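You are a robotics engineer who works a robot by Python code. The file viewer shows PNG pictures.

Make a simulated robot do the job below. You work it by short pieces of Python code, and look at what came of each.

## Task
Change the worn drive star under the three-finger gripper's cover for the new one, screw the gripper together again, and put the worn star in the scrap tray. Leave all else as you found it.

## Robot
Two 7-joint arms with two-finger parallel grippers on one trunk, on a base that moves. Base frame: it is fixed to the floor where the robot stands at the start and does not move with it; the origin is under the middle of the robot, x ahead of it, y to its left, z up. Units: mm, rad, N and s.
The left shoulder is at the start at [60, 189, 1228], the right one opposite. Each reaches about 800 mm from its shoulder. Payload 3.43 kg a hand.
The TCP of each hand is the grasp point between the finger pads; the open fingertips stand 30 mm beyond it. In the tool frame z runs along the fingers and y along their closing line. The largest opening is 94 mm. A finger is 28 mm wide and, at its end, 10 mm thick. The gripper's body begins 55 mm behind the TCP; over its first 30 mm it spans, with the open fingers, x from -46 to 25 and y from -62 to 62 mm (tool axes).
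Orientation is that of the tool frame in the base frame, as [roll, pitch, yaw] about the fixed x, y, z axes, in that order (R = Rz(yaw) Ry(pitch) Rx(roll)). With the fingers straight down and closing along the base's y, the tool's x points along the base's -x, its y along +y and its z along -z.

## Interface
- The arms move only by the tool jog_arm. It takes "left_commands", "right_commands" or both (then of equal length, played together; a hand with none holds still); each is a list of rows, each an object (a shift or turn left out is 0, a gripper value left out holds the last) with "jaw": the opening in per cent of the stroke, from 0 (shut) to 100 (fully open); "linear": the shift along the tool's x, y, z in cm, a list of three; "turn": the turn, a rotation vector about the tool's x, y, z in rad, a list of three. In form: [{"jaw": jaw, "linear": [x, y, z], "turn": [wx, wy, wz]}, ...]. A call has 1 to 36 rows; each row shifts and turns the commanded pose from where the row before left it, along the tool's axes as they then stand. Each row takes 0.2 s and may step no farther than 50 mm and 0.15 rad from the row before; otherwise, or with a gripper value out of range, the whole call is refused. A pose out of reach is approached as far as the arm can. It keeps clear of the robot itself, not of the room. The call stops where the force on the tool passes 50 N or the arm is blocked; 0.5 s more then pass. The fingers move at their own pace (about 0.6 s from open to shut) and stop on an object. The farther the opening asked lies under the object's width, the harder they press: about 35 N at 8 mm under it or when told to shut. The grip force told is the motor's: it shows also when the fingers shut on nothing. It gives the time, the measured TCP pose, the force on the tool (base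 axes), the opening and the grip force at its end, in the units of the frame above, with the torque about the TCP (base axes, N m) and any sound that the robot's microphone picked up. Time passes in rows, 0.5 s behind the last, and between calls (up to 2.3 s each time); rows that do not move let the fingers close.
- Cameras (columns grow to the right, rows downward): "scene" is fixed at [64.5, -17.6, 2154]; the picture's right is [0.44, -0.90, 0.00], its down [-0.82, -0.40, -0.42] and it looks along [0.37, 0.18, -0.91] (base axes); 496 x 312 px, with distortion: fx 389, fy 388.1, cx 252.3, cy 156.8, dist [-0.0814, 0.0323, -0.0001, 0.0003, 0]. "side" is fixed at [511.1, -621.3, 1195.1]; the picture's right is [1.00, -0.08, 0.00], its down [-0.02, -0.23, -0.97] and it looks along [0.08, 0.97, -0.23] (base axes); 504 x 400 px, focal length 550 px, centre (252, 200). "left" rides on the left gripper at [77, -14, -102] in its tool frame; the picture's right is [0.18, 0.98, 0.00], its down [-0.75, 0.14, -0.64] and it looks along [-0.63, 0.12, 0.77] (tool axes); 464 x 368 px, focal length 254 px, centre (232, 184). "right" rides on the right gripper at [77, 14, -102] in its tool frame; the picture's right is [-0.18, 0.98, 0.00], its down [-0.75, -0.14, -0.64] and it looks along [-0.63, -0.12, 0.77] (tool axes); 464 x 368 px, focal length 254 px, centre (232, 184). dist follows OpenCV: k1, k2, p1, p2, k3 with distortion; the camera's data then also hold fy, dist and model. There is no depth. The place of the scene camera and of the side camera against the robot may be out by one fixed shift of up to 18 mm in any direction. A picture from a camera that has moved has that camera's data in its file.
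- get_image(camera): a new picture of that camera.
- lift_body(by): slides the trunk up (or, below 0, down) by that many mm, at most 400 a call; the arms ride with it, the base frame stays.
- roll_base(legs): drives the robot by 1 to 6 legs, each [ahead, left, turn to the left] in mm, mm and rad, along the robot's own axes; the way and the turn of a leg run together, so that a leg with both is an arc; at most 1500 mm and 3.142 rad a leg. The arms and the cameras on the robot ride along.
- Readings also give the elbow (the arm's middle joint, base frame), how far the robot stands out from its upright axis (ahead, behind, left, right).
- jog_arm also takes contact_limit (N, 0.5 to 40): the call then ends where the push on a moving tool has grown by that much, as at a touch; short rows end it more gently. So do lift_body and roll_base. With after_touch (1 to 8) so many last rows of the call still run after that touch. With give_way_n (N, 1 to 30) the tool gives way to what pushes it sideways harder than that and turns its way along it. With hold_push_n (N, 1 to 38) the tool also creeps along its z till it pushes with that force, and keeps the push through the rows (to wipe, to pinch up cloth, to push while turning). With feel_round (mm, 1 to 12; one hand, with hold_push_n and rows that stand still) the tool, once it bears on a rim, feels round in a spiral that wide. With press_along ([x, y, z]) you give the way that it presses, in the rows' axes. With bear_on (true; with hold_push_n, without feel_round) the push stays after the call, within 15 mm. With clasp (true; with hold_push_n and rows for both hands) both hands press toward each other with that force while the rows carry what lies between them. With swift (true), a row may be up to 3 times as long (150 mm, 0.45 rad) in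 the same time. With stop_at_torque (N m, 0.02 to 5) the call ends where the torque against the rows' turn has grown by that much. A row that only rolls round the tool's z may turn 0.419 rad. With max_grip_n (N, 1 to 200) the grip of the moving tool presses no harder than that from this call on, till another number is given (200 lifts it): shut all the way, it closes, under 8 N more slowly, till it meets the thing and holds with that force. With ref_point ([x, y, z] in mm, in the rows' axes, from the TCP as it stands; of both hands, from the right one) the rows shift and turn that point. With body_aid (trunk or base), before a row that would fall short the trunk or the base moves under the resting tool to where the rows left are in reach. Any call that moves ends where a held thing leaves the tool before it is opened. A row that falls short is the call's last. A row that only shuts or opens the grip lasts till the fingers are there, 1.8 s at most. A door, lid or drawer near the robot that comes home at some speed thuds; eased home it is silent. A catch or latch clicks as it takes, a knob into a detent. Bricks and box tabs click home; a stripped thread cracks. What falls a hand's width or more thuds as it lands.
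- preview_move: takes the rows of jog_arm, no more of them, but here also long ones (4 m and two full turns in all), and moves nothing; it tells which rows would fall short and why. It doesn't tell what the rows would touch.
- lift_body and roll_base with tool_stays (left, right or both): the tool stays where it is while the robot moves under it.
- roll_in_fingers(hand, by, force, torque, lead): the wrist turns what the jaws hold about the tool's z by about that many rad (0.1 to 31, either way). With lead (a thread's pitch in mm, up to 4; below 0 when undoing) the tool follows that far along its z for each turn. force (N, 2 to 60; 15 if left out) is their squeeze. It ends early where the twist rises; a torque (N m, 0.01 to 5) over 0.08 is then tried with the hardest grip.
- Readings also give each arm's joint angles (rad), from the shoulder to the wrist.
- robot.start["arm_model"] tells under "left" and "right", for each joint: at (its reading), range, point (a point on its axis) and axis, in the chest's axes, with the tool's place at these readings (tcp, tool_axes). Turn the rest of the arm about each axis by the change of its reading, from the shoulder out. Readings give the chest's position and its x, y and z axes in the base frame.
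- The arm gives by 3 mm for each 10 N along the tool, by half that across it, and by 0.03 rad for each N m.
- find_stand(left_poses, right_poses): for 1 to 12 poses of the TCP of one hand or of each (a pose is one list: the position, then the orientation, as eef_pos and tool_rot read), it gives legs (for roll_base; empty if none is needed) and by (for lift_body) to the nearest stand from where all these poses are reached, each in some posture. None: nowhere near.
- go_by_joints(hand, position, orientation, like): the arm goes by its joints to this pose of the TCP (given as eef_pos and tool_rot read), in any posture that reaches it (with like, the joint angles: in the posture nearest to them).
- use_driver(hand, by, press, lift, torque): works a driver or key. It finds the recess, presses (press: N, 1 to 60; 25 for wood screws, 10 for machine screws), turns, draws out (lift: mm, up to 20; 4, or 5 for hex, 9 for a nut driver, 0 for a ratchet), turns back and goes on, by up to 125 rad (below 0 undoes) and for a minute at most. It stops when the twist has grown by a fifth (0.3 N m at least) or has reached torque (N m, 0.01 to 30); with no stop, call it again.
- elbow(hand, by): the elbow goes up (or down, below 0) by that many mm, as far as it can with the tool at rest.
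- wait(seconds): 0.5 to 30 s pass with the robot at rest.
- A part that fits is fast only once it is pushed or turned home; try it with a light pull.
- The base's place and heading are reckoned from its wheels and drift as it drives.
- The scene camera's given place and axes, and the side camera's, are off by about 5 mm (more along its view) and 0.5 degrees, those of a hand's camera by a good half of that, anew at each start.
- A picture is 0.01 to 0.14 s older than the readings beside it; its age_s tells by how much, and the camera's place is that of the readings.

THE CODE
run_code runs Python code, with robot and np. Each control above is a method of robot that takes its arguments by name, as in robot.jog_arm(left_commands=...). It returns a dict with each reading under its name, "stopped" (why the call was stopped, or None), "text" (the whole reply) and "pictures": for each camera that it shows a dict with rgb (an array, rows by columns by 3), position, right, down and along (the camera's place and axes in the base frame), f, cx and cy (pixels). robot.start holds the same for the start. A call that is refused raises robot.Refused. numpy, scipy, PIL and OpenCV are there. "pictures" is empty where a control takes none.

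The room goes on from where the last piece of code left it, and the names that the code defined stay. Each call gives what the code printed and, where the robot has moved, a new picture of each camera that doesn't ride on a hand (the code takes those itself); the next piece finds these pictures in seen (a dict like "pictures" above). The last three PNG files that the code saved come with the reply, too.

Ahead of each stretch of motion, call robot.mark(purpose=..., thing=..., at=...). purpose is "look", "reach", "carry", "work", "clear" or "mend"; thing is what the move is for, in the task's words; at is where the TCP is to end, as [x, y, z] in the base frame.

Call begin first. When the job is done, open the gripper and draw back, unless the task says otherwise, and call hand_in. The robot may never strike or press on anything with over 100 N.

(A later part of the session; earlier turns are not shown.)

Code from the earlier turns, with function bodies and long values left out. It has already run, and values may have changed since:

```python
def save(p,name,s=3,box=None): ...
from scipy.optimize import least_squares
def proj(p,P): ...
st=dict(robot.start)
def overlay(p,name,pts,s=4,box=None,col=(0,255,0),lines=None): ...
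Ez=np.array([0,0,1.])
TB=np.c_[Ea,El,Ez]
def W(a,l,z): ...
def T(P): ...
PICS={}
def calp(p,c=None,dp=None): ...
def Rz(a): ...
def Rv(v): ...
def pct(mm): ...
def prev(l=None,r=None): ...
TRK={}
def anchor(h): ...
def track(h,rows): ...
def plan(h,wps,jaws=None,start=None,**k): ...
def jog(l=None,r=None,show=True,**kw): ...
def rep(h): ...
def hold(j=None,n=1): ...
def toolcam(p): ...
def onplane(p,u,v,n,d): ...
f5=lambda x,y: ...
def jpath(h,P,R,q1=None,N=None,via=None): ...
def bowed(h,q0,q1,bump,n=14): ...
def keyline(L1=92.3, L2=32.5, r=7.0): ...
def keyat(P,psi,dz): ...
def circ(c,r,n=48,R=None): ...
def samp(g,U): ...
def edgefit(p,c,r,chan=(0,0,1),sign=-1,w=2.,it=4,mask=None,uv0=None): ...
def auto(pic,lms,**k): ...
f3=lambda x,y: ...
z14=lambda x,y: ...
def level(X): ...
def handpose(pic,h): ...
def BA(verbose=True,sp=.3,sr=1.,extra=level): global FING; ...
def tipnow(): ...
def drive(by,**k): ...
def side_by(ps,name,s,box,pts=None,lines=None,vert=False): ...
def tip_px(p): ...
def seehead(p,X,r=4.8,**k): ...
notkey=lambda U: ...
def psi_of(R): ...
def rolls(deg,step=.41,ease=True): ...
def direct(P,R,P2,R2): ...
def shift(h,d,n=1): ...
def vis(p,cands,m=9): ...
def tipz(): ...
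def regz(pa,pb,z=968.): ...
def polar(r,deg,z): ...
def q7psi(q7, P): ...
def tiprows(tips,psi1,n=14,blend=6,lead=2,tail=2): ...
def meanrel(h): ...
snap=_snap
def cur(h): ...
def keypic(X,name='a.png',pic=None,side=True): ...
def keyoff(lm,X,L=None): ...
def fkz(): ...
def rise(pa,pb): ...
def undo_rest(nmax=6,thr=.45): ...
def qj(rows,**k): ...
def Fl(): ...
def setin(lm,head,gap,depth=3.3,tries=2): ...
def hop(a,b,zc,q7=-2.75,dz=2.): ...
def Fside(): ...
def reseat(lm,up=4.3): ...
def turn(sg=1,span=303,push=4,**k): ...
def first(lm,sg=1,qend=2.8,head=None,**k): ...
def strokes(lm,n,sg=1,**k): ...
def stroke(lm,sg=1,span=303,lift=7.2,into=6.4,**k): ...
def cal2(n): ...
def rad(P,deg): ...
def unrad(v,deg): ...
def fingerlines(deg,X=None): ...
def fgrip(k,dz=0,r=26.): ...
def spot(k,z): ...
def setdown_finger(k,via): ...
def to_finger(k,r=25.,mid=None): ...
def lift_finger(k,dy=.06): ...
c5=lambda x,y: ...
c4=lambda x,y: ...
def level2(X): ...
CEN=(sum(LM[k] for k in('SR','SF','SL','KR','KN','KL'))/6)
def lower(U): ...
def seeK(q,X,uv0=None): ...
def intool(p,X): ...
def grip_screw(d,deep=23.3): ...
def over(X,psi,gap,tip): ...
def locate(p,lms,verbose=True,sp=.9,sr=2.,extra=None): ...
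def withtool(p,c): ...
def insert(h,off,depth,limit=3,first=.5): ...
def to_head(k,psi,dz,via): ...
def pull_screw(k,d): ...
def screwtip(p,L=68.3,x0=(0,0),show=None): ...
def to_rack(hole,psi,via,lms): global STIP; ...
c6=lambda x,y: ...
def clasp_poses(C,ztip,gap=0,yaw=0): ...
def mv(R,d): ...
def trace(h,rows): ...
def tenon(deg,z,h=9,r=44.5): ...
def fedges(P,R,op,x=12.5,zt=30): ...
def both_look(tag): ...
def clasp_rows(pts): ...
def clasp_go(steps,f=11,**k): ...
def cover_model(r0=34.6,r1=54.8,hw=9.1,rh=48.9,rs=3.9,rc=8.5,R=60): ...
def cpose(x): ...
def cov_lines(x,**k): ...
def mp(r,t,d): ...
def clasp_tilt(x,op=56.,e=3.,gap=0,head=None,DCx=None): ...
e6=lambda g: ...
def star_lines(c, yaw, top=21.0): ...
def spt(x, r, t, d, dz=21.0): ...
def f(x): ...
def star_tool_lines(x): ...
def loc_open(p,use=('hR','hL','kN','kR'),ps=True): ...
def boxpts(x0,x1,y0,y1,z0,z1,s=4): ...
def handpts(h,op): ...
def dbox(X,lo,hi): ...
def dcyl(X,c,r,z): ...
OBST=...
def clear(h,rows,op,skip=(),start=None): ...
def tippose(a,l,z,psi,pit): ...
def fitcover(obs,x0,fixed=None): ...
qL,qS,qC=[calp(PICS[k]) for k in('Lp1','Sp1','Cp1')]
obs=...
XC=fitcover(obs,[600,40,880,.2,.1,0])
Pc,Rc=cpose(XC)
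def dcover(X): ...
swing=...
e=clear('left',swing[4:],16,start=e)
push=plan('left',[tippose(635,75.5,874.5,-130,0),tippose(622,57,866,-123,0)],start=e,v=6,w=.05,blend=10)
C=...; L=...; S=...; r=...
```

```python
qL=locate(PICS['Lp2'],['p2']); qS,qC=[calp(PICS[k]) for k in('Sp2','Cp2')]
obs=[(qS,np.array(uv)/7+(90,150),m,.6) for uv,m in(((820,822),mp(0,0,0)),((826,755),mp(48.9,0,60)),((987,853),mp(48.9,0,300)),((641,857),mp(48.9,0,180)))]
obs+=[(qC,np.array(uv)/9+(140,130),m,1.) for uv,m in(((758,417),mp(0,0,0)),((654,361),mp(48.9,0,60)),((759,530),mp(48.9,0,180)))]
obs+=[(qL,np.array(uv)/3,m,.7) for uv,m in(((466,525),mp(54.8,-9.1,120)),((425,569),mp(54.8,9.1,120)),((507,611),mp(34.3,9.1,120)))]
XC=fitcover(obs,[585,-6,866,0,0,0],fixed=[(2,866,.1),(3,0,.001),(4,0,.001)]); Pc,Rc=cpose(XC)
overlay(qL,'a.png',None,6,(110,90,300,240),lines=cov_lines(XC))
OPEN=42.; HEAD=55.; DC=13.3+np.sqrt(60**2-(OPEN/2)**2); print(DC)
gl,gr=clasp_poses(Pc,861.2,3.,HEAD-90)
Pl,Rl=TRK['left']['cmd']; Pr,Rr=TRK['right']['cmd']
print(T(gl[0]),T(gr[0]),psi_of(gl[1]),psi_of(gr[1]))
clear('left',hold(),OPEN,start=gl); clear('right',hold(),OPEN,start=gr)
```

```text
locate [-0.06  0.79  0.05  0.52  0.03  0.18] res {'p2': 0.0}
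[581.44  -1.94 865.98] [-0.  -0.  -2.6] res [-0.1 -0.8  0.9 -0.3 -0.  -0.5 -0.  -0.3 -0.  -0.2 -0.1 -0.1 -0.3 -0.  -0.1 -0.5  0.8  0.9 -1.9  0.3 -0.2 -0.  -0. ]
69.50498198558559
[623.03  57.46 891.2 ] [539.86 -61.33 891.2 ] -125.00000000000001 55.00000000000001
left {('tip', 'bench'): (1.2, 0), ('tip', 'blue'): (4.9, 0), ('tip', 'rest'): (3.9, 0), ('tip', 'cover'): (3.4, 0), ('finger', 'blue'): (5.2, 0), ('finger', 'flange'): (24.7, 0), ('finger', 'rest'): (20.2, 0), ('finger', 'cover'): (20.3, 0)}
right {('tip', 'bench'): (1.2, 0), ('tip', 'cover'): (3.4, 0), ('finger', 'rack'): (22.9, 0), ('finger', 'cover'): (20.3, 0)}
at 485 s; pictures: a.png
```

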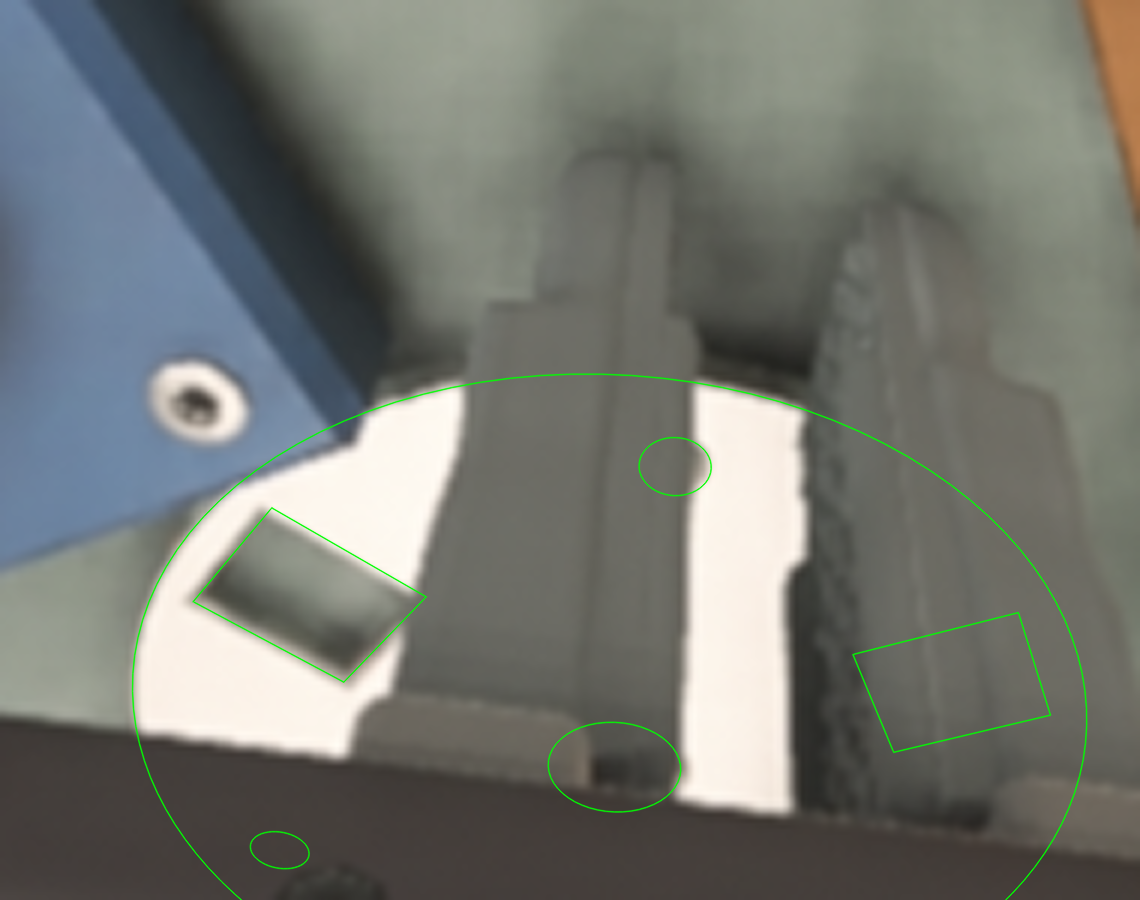

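```python
OPEN=44.; DC=13.3+np.sqrt(60**2-(OPEN/2)**2)
gl,_=clasp_poses(Pc,863.,3.,HEAD-90); _,gr=clasp_poses(Pc,863.5,5.,HEAD-90)
rowsR=plan('right',[(gr[0]+W(-1,-3,45),gr[1]),gr],jaws=[(.2,pct(OPEN))],v=22,blend=20)
rowsL=hold(None,3)+plan('left',[gl],jaws=[(0,pct(OPEN))],n=3)
clear('left',rowsL,OPEN); clear('right',rowsR,OPEN+4); r=prev(rowsL,rowsR)
robot.mark(purpose='reach',thing='cover, by its rim with both hands',at=(gr[0]).tolist())
r=jog(rowsL,rowsR)
L=snap('left','Lp3'); Rp=snap('right','Rp3')
overlay(locate(L,['p2']),'a.png',None,6,(110,70,350,240),lines=cov_lines(XC)); overlay(calp(Rp),'b.png',None,7,(130,90,340,250),lines=cov_lines(XC))
```

```text
left {('tip', 'bench'): (3.0, 5), ('tip', 'blue'): (3.1, 0), ('tip', 'rest'): (3.3, 5), ('tip', 'cover'): (1.5, 0), ('finger', 'blue'): (7.0, 5), ('finger', 'flange'): (23.6, 5), ('finger', 'rest'): (21.3, 5), ('finger', 'cover'): (22.1, 5)}
right {('finger', 'rack'): (19.0, 6), ('tip', 'bench'): (3.5, 8), ('tip', 'cover'): (5.9, 8), ('finger', 'cover'): (23.0, 8)}
6 9 every row is in reach
t 487.4 stopped: None {}
  left [625.09  57.59 892.78] tilt [-3. -1.] psi -124.7 | -cmd [ 1.8  0.5 -0.1] | F [ 0.5 -0.3  0.2] M [ 0.01 -0.   -0.01] op 44.3 gf 0.0 q [-0.545, 1.426, 0.316, 0.756, 0.002, 0.644, -1.644]
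  right [539.41 -61.25 893.79] tilt [-3. -4.] psi 55.0 | -cmd [0.4 1.1 0.2] | F [-0.3  0.1 -0.1] M [0. 0. 0.] op 44.2 gf 0.0 q [-0.009, 0.96, 0.761, 1.333, -0.038, 0.087, -0.904]
locate [-0.62  1.22 -0.14  0.71  0.44  0.28] res {'p2': 0.0}
at 487 s; pictures: scene, side, a.png, b.png
```

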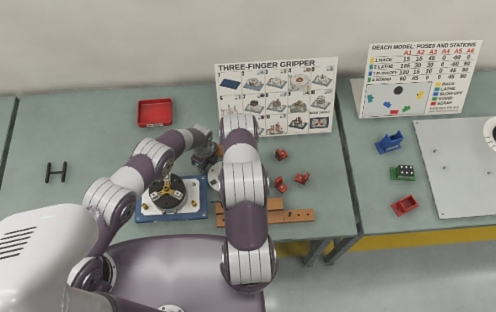

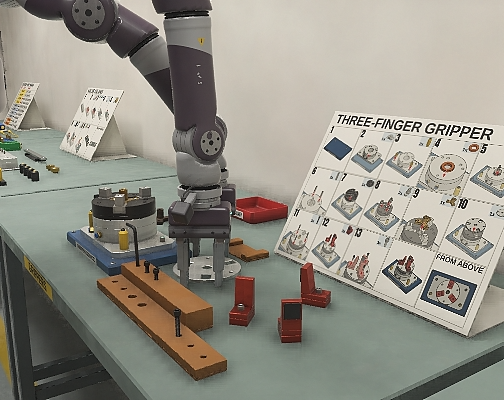

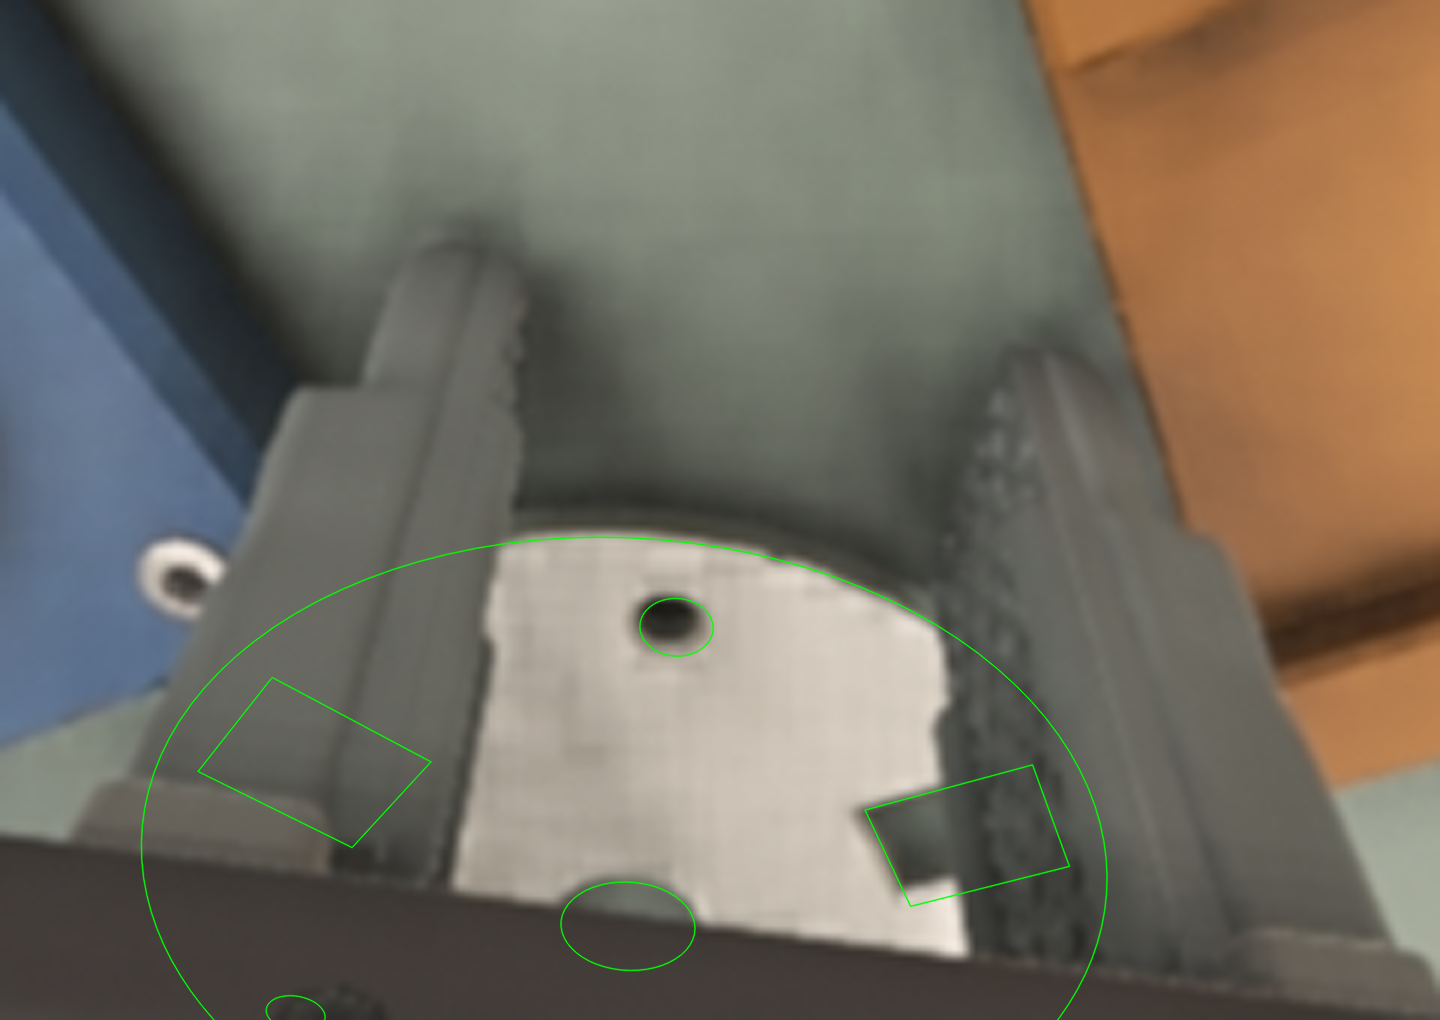

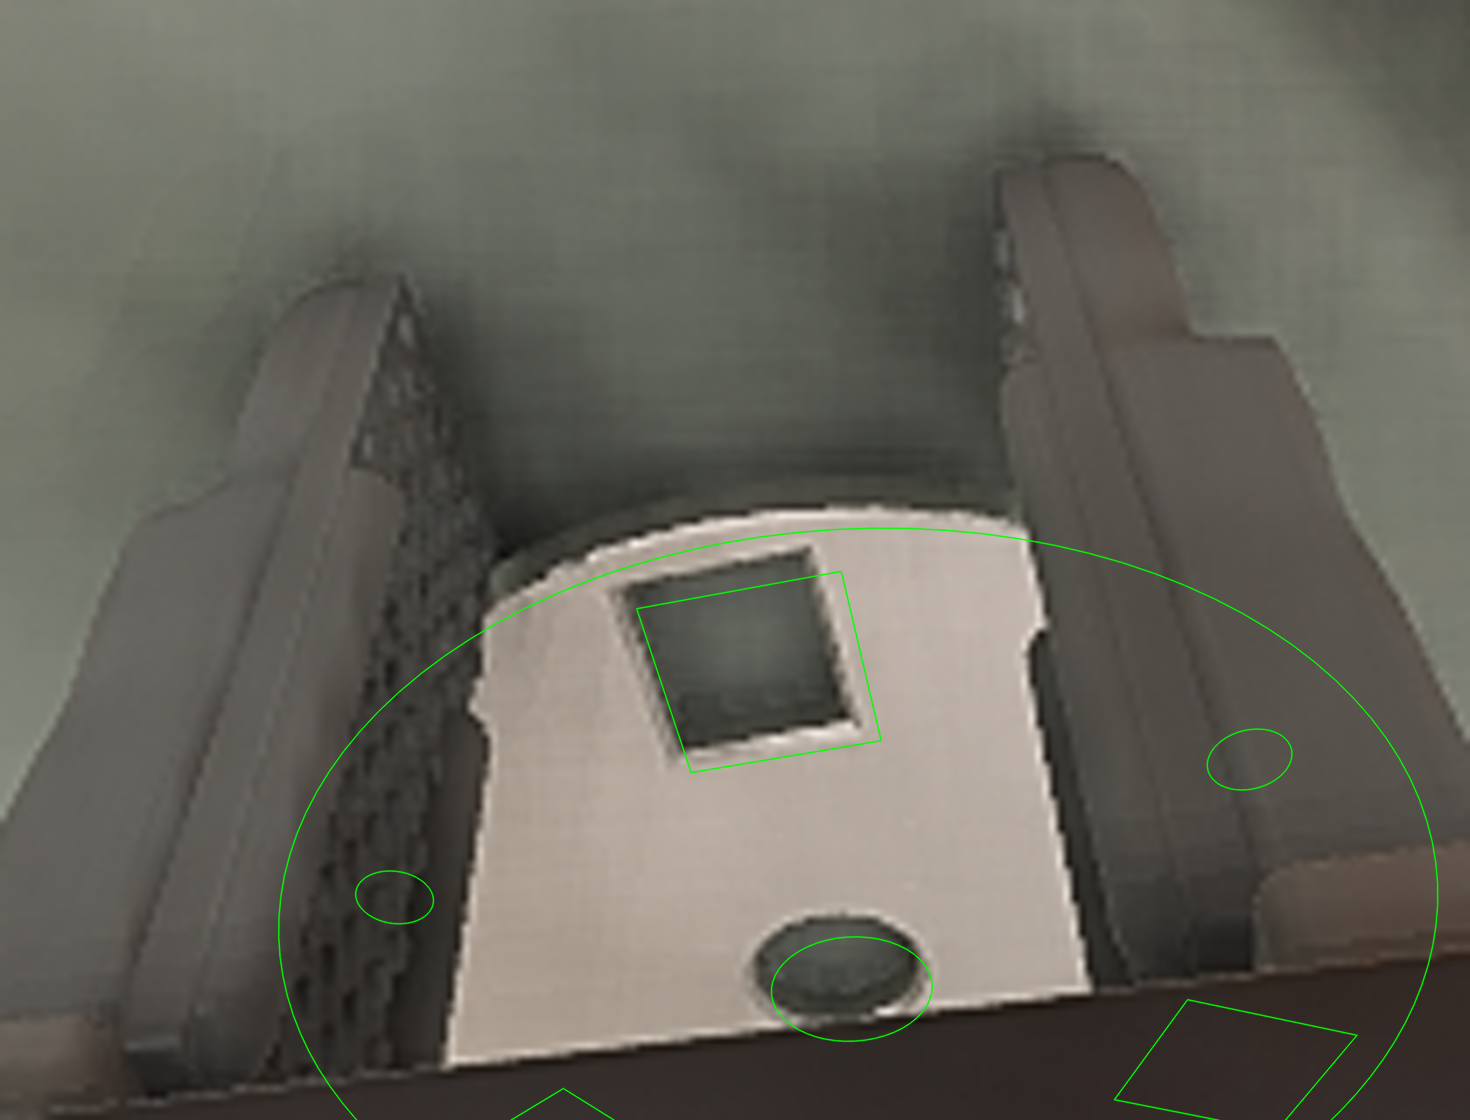

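```python
def ctool(x,ang):   # cover frame in tool frame; ang: cover direction (deg) that points along tool +x
    return np.array(x[:3]),Rv(np.array([x[4],x[5],0]))@Rz(np.radians(x[3]))@np.diag([1.,-1,-1])@Rz(-np.radians(ang))
def fit_in_tool(p,obs,ang,x0=(-70,0,25,0,0,0),zprior=(25,1.5)):
    tc=toolcam(p)
    def f(x):
        P,R=ctool(x,ang); return np.r_[np.ravel([proj(tc,P+R@m)[0]-uv for uv,m in obs])/.3,x[4:]/.006,(x[2]-zprior[0])/zprior[1]]
    s=least_squares(f,x0,loss='soft_l1'); print(s.x.round(3),'res',(f(s.x)[:-3]*.3).round(1)); return s.x
W0,W1,HW=34.0,55.3,9.6
oR=[(np.array(uv)/7+(130,90),m) for uv,m in(((610,587),mp(W1,HW,240)),((818,540),mp(W1,-HW,240)),((865,730),mp(W0,-HW,240)),((678,768),mp(W0,HW,240)),((838,966),mp(0,0,0)))]
xR=fit_in_tool(PICS['Rp3'],oR,240,zprior=(27.8,.8))
oL=[(np.array(uv)/6+(110,70),m) for uv,m in(((671,622),mp(48.9,0,60)),((858,805),mp(W0,HW,0)),((903,897),mp(W0,-HW,0)))]
xL=fit_in_tool(PICS['Lp3'],oL,60,zprior=(26.8,.8))
def tool_lines(x,ang):
    P,R=ctool(x,ang); return [P+l@R.T for l in cover_model(W0,W1,HW,rc=9.2,rs=4.1)]
overlay(toolcam(PICS['Rp3']),'b.png',None,7,(130,90,340,250),lines=tool_lines(xR,240)); overlay(toolcam(PICS['Lp3']),'a.png',None,6,(110,70,350,240),lines=tool_lines(xL,60))
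```

```text
[-73.24  -1.55  29.11  -3.27   0.    -0.  ] res [-0.4  0.1  0.3  0.8  0.3 -1.  -1.2 -1.3  0.1  0.4]
[-71.39  -1.17  27.1   -2.37   0.     0.  ] res [ 0.1 -0.  -0.4 -0.4  0.3  1.3]
at 487 s; pictures: b.png, a.png
```

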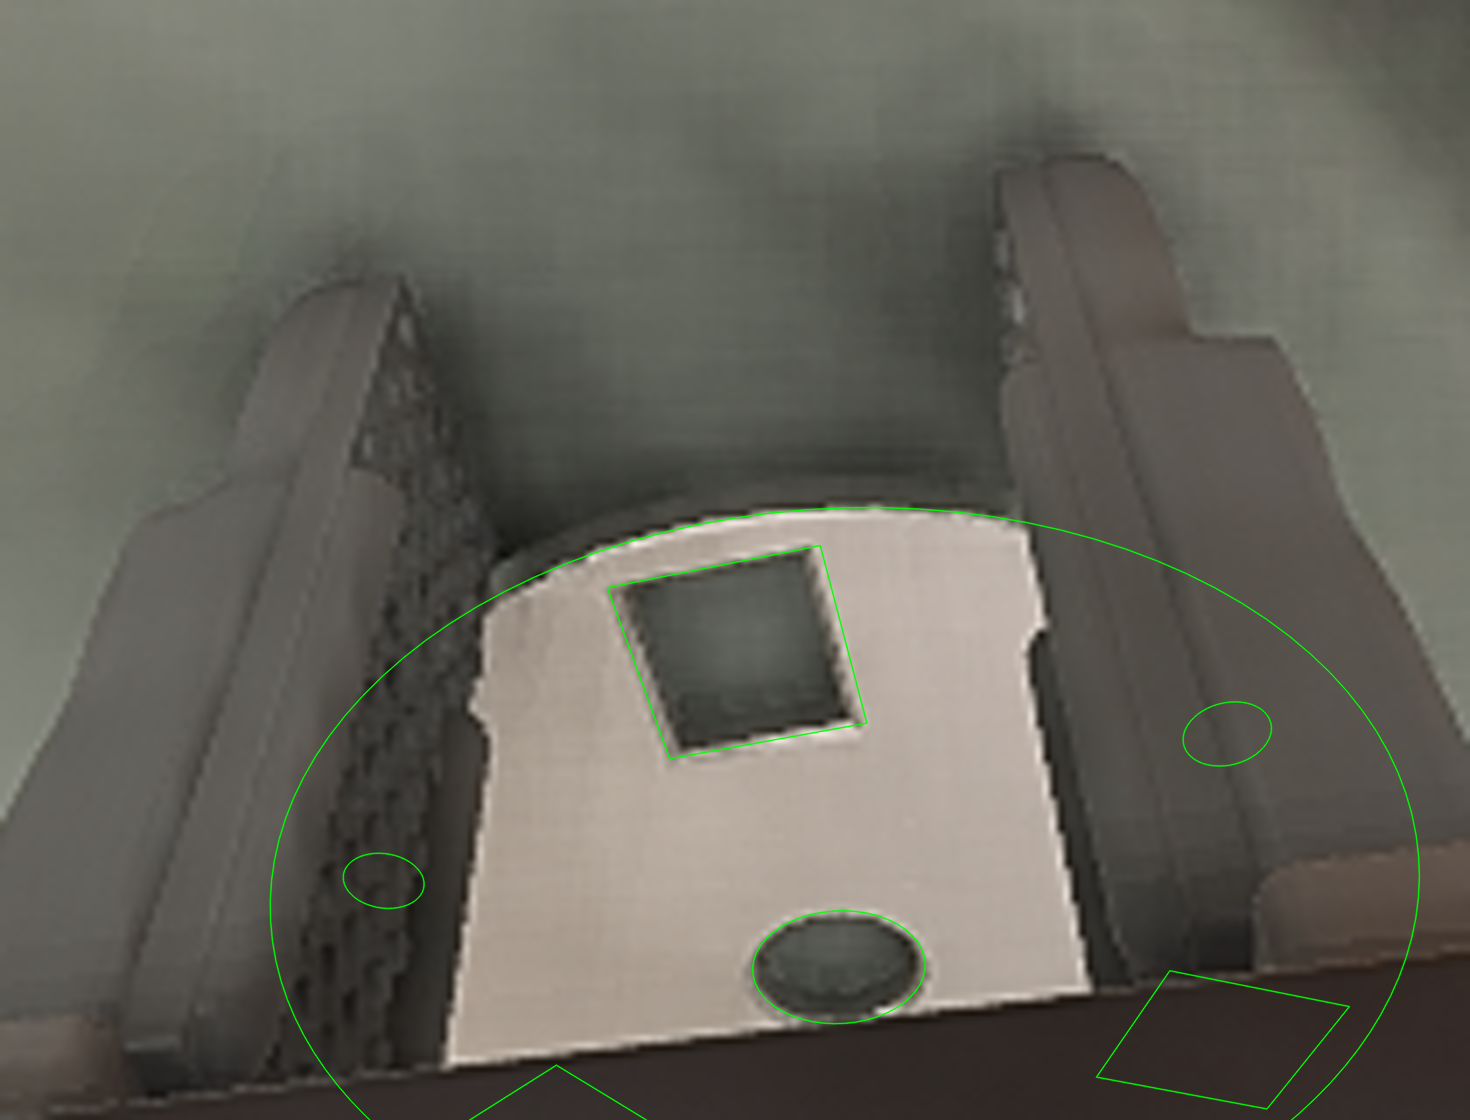

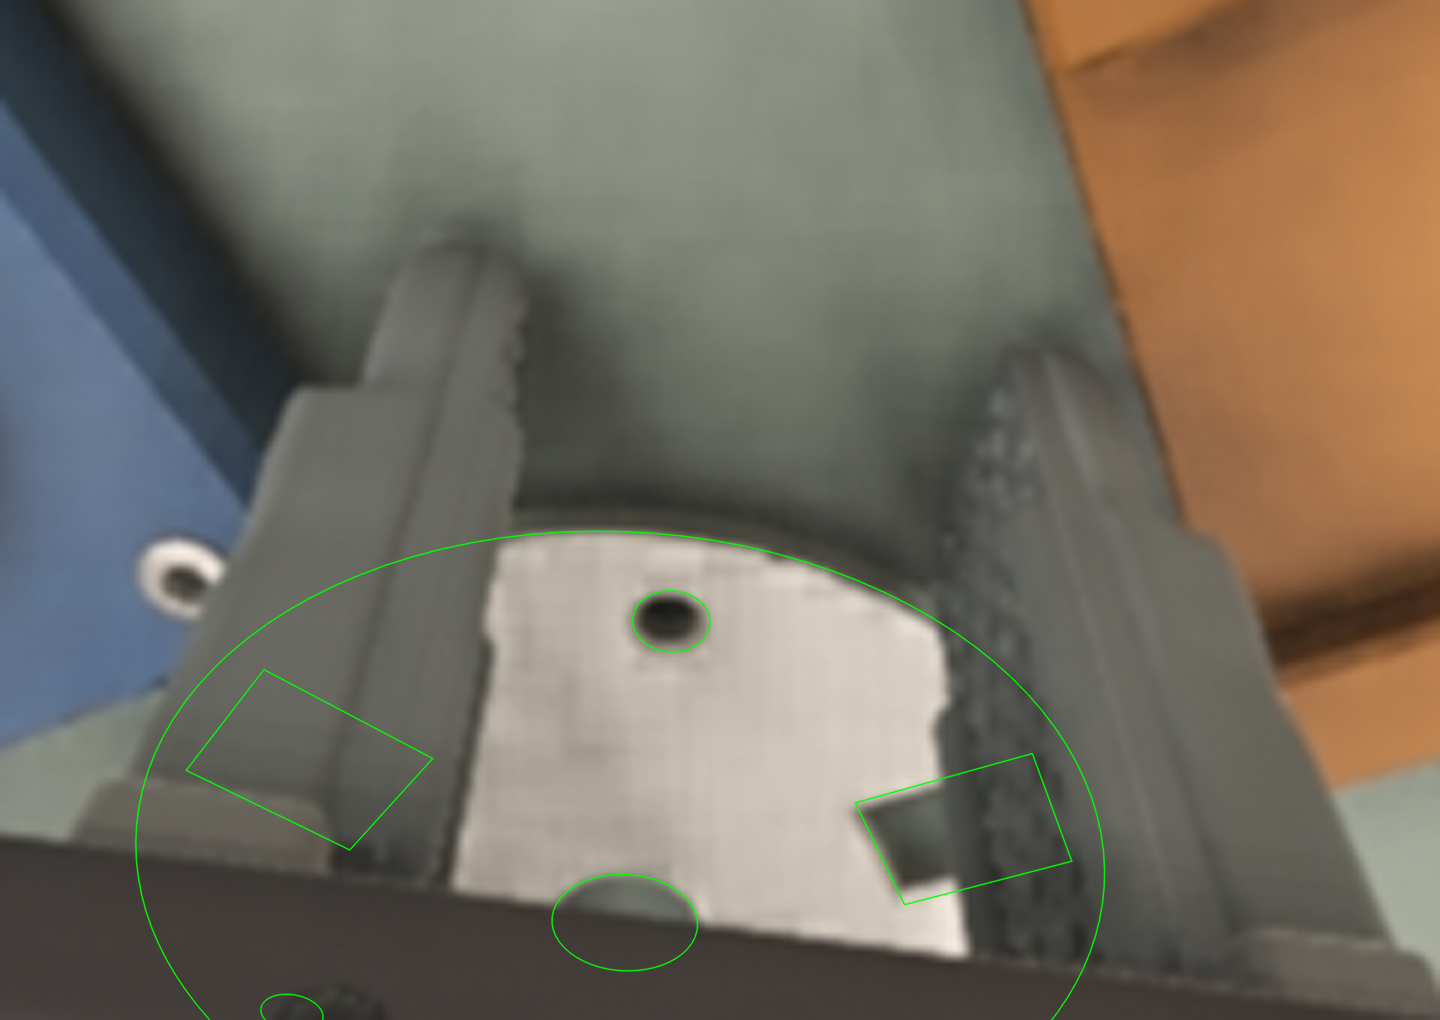

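```python
rl=[{'linear':[-.05,-.09,.2]},{'linear':[0,0,.14]}]
rr=[{'linear':[-.17,-.12,.3]},{'linear':[0,0,.16]}]
r=jog(rl,rr)
```

```text
t 488.1 stopped: None {}
  left [622.74  57.25 889.96] tilt [-2. -1.] psi -124.7 | -cmd [0.3 0.1 0.4] | F [0.3 0.7 1.1] M [ 0.04 -0.07  0.04] op 44.3 gf 0.2 q [-0.546, 1.433, 0.318, 0.754, 0.002, 0.639, -1.641]
  right [541.39 -59.54 890.38] tilt [-2. -4.] psi 55.0 | -cmd [0.3 1.6 1.1] | F [-0.1 -1.9  1.8] M [-0.02  0.03  0.  ] op 44.2 gf 0.1 q [-0.012, 0.976, 0.756, 1.319, -0.037, 0.091, -0.902]
at 488 s; pictures: scene, side
```

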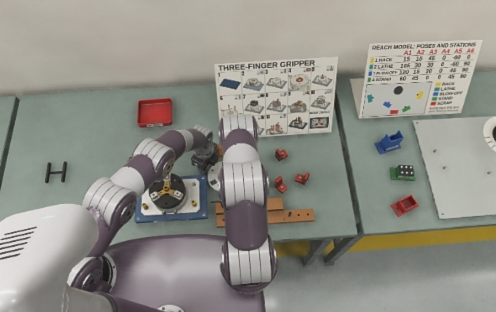

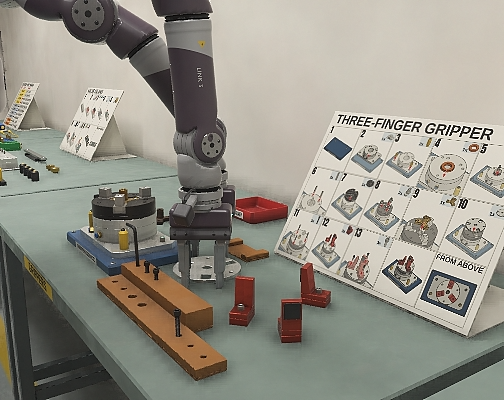

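```python
sq=[{'linear':[-.115,0,0],'turn':[0,-.005,0]}]*4
r=jog(sq,sq)
def sqf():
    o=[]
    for h in('left','right'):
        R=cur(h)[1]; o.append((R.T@np.array(st[h+'_contact_force'])).round(1)); o.append((R.T@np.array(st[h+'_wrist_torque'])).round(2))
    print('tool F,M left',o[0],o[1],'right',o[2],o[3]); return o
sqf()
L=snap('left','Lp4'); Rp=snap('right','Rp4')
save(L,'a.png',6,(110,70,350,240)); save(Rp,'b.png',7,(130,90,340,250))
```

```text
t 489.0 stopped: None {}
  left [622.08  54.4  889.82] tilt [-6. -6.] psi -125.0 | -cmd [1.8 1.  0.1] | F [8.6 9.  1.4] M [ 0.29 -0.12 -0.05] op 44.1 gf 0.7 q [-0.55, 1.433, 0.316, 0.754, 0.014, 0.639, -1.655]
  right [540.54 -59.48 890.1 ] tilt [6. 8.] psi 54.8 | -cmd [-2.6 -1.7  0.7] | F [ -4.2 -11.1   5.8] M [-0.46  0.06 -0.04] op 44.7 gf 1.0 q [-0.005, 0.969, 0.766, 1.321, 0.11, 0.077, -1.052]
tool F,M left [12.3  1.8 -1.5] [0.07 0.3  0.05] right [11.4 -2.9 -5.9] [0.21 0.41 0.04]
at 489 s; pictures: scene, side, a.png, b.png
```

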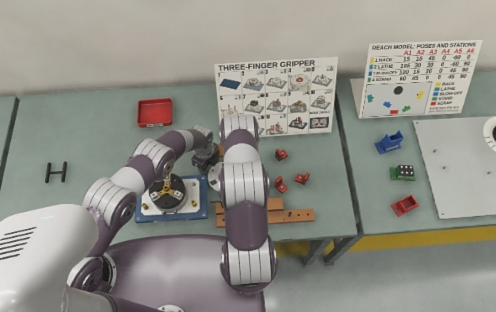

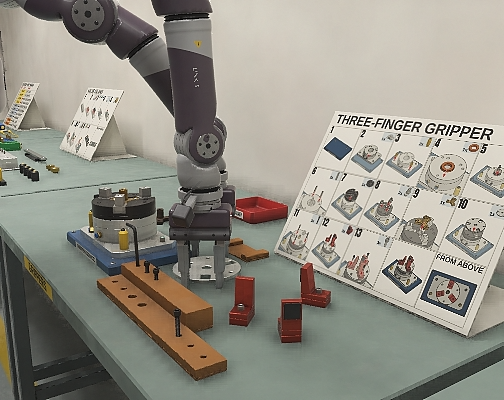

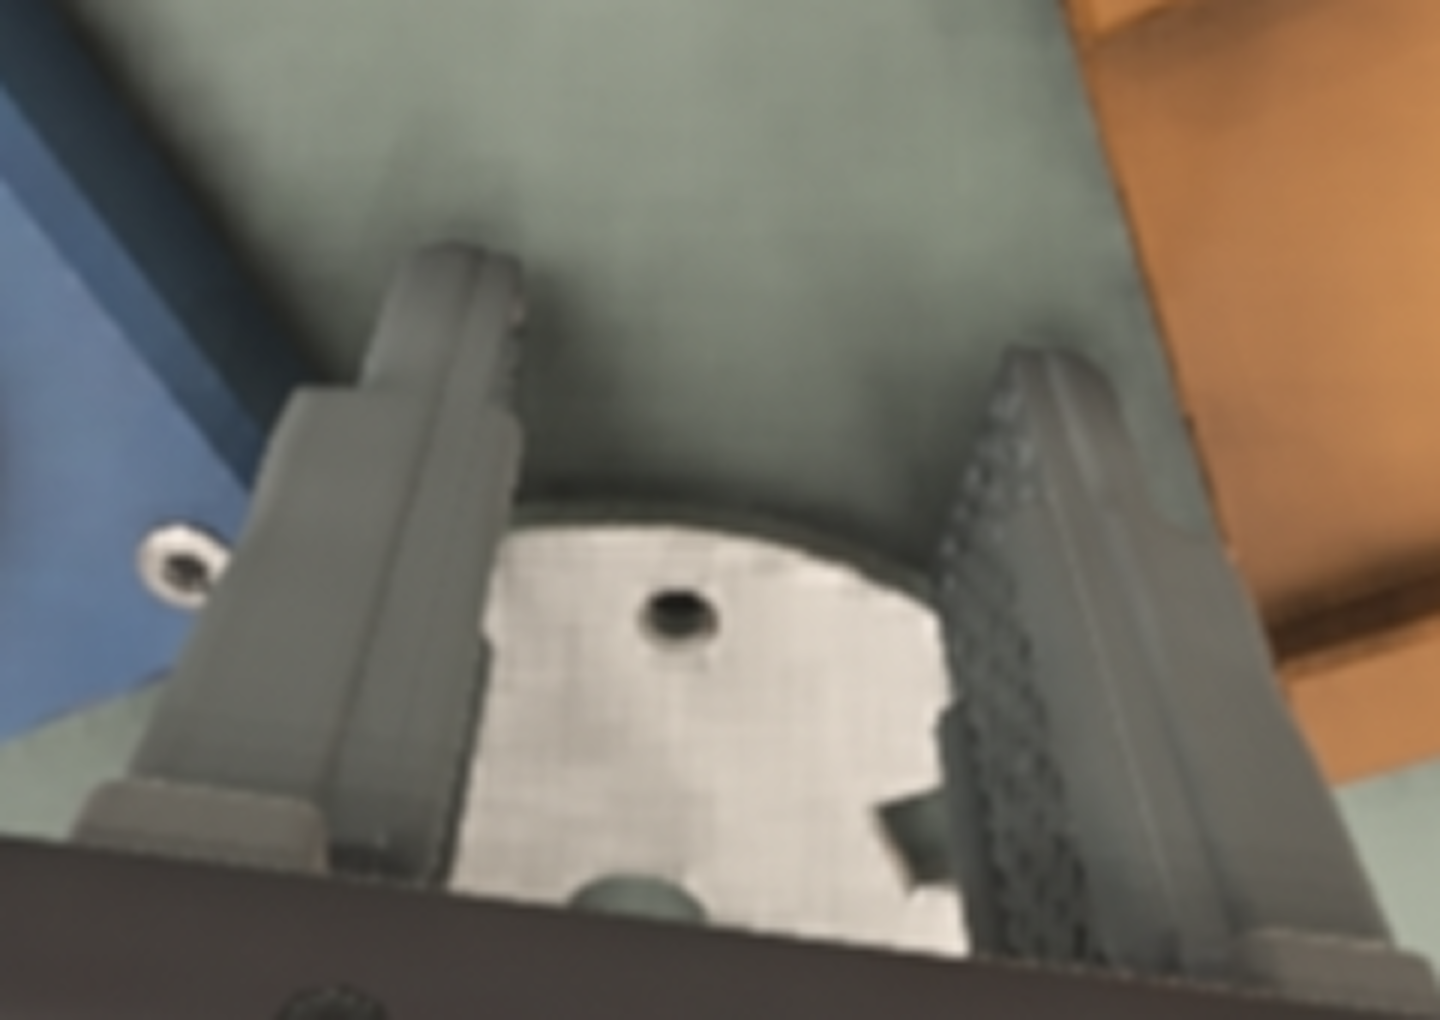

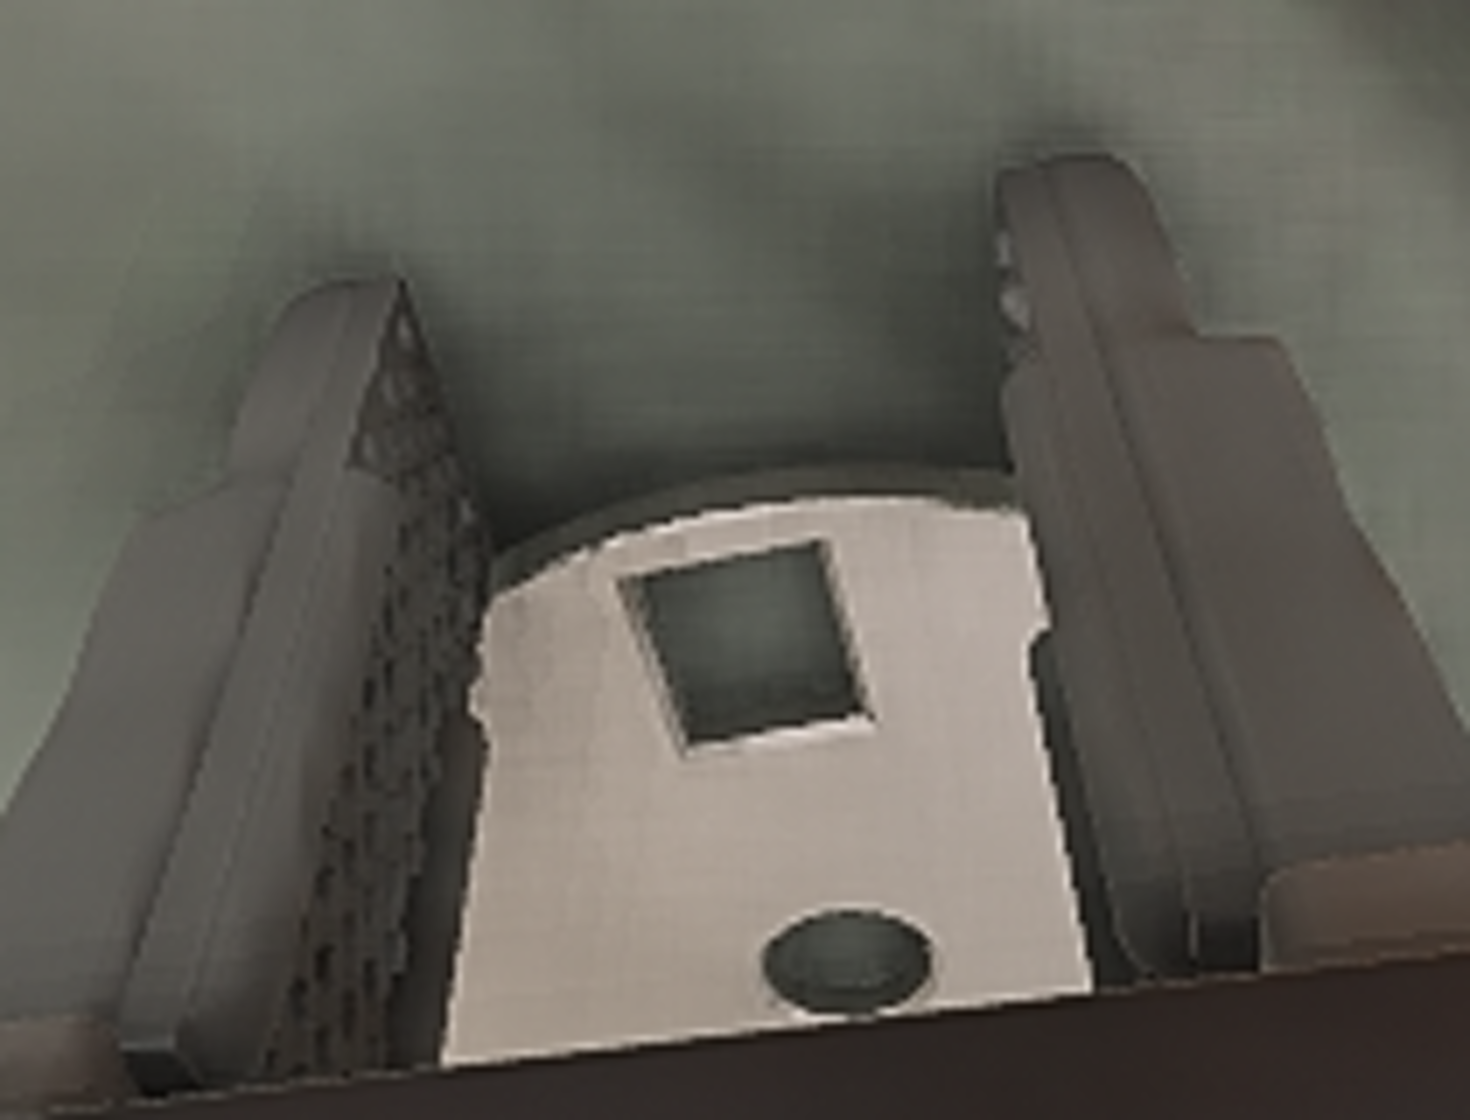

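```python
sq=[{'linear':[-.15,0,0]}]*2
robot.mark(purpose='carry',thing='cover, back onto the gripper',at=(clasp_poses(CEN,962,0,HEAD-90+2.7)[1][0]).tolist())
l,r_=clasp_rows([Ez*d for d in(2,4,5,5,4)])
r=jog(sq+l,sq+r_); sqf()
L=snap('left','Lp5'); Rp=snap('right','Rp5'); S=snap('side','Sp5')
save(L,'a.png',6,(110,70,350,240)); save(Rp,'b.png',7,(130,90,340,250)); save(S,'c.png',10,(140,200,280,310))
```

```text
t 490.8 stopped: None {}
  left [621.08  54.9  906.35] tilt [ 6. -0.] psi -125.6 | -cmd [ 2.1  3.3 -2.8] | F [12.6 16.9 -5.9] M [ 0.4  -0.57 -0.3 ] op 44.7 gf 1.6 q [-0.555, 1.349, 0.353, 0.819, -0.005, 0.613, -1.641]
  right [539.32 -57.68 908.14] tilt [-1.  6.] psi 54.4 | -cmd [-4.5 -1.8 -1.3] | F [ -7.2 -16.2  -1.1] M [-0.42  0.21 -0.32] op 45.1 gf 3.2 q [-0.012, 0.911, 0.756, 1.388, 0.061, 0.084, -0.988]
tool F,M left [21.   0.4  6. ] [-0.23  0.66  0.3 ] right [17.4 -3.6  1. ] [0.07 0.46 0.32]
at 491 s; pictures: scene, side, a.png, b.png, c.png
```

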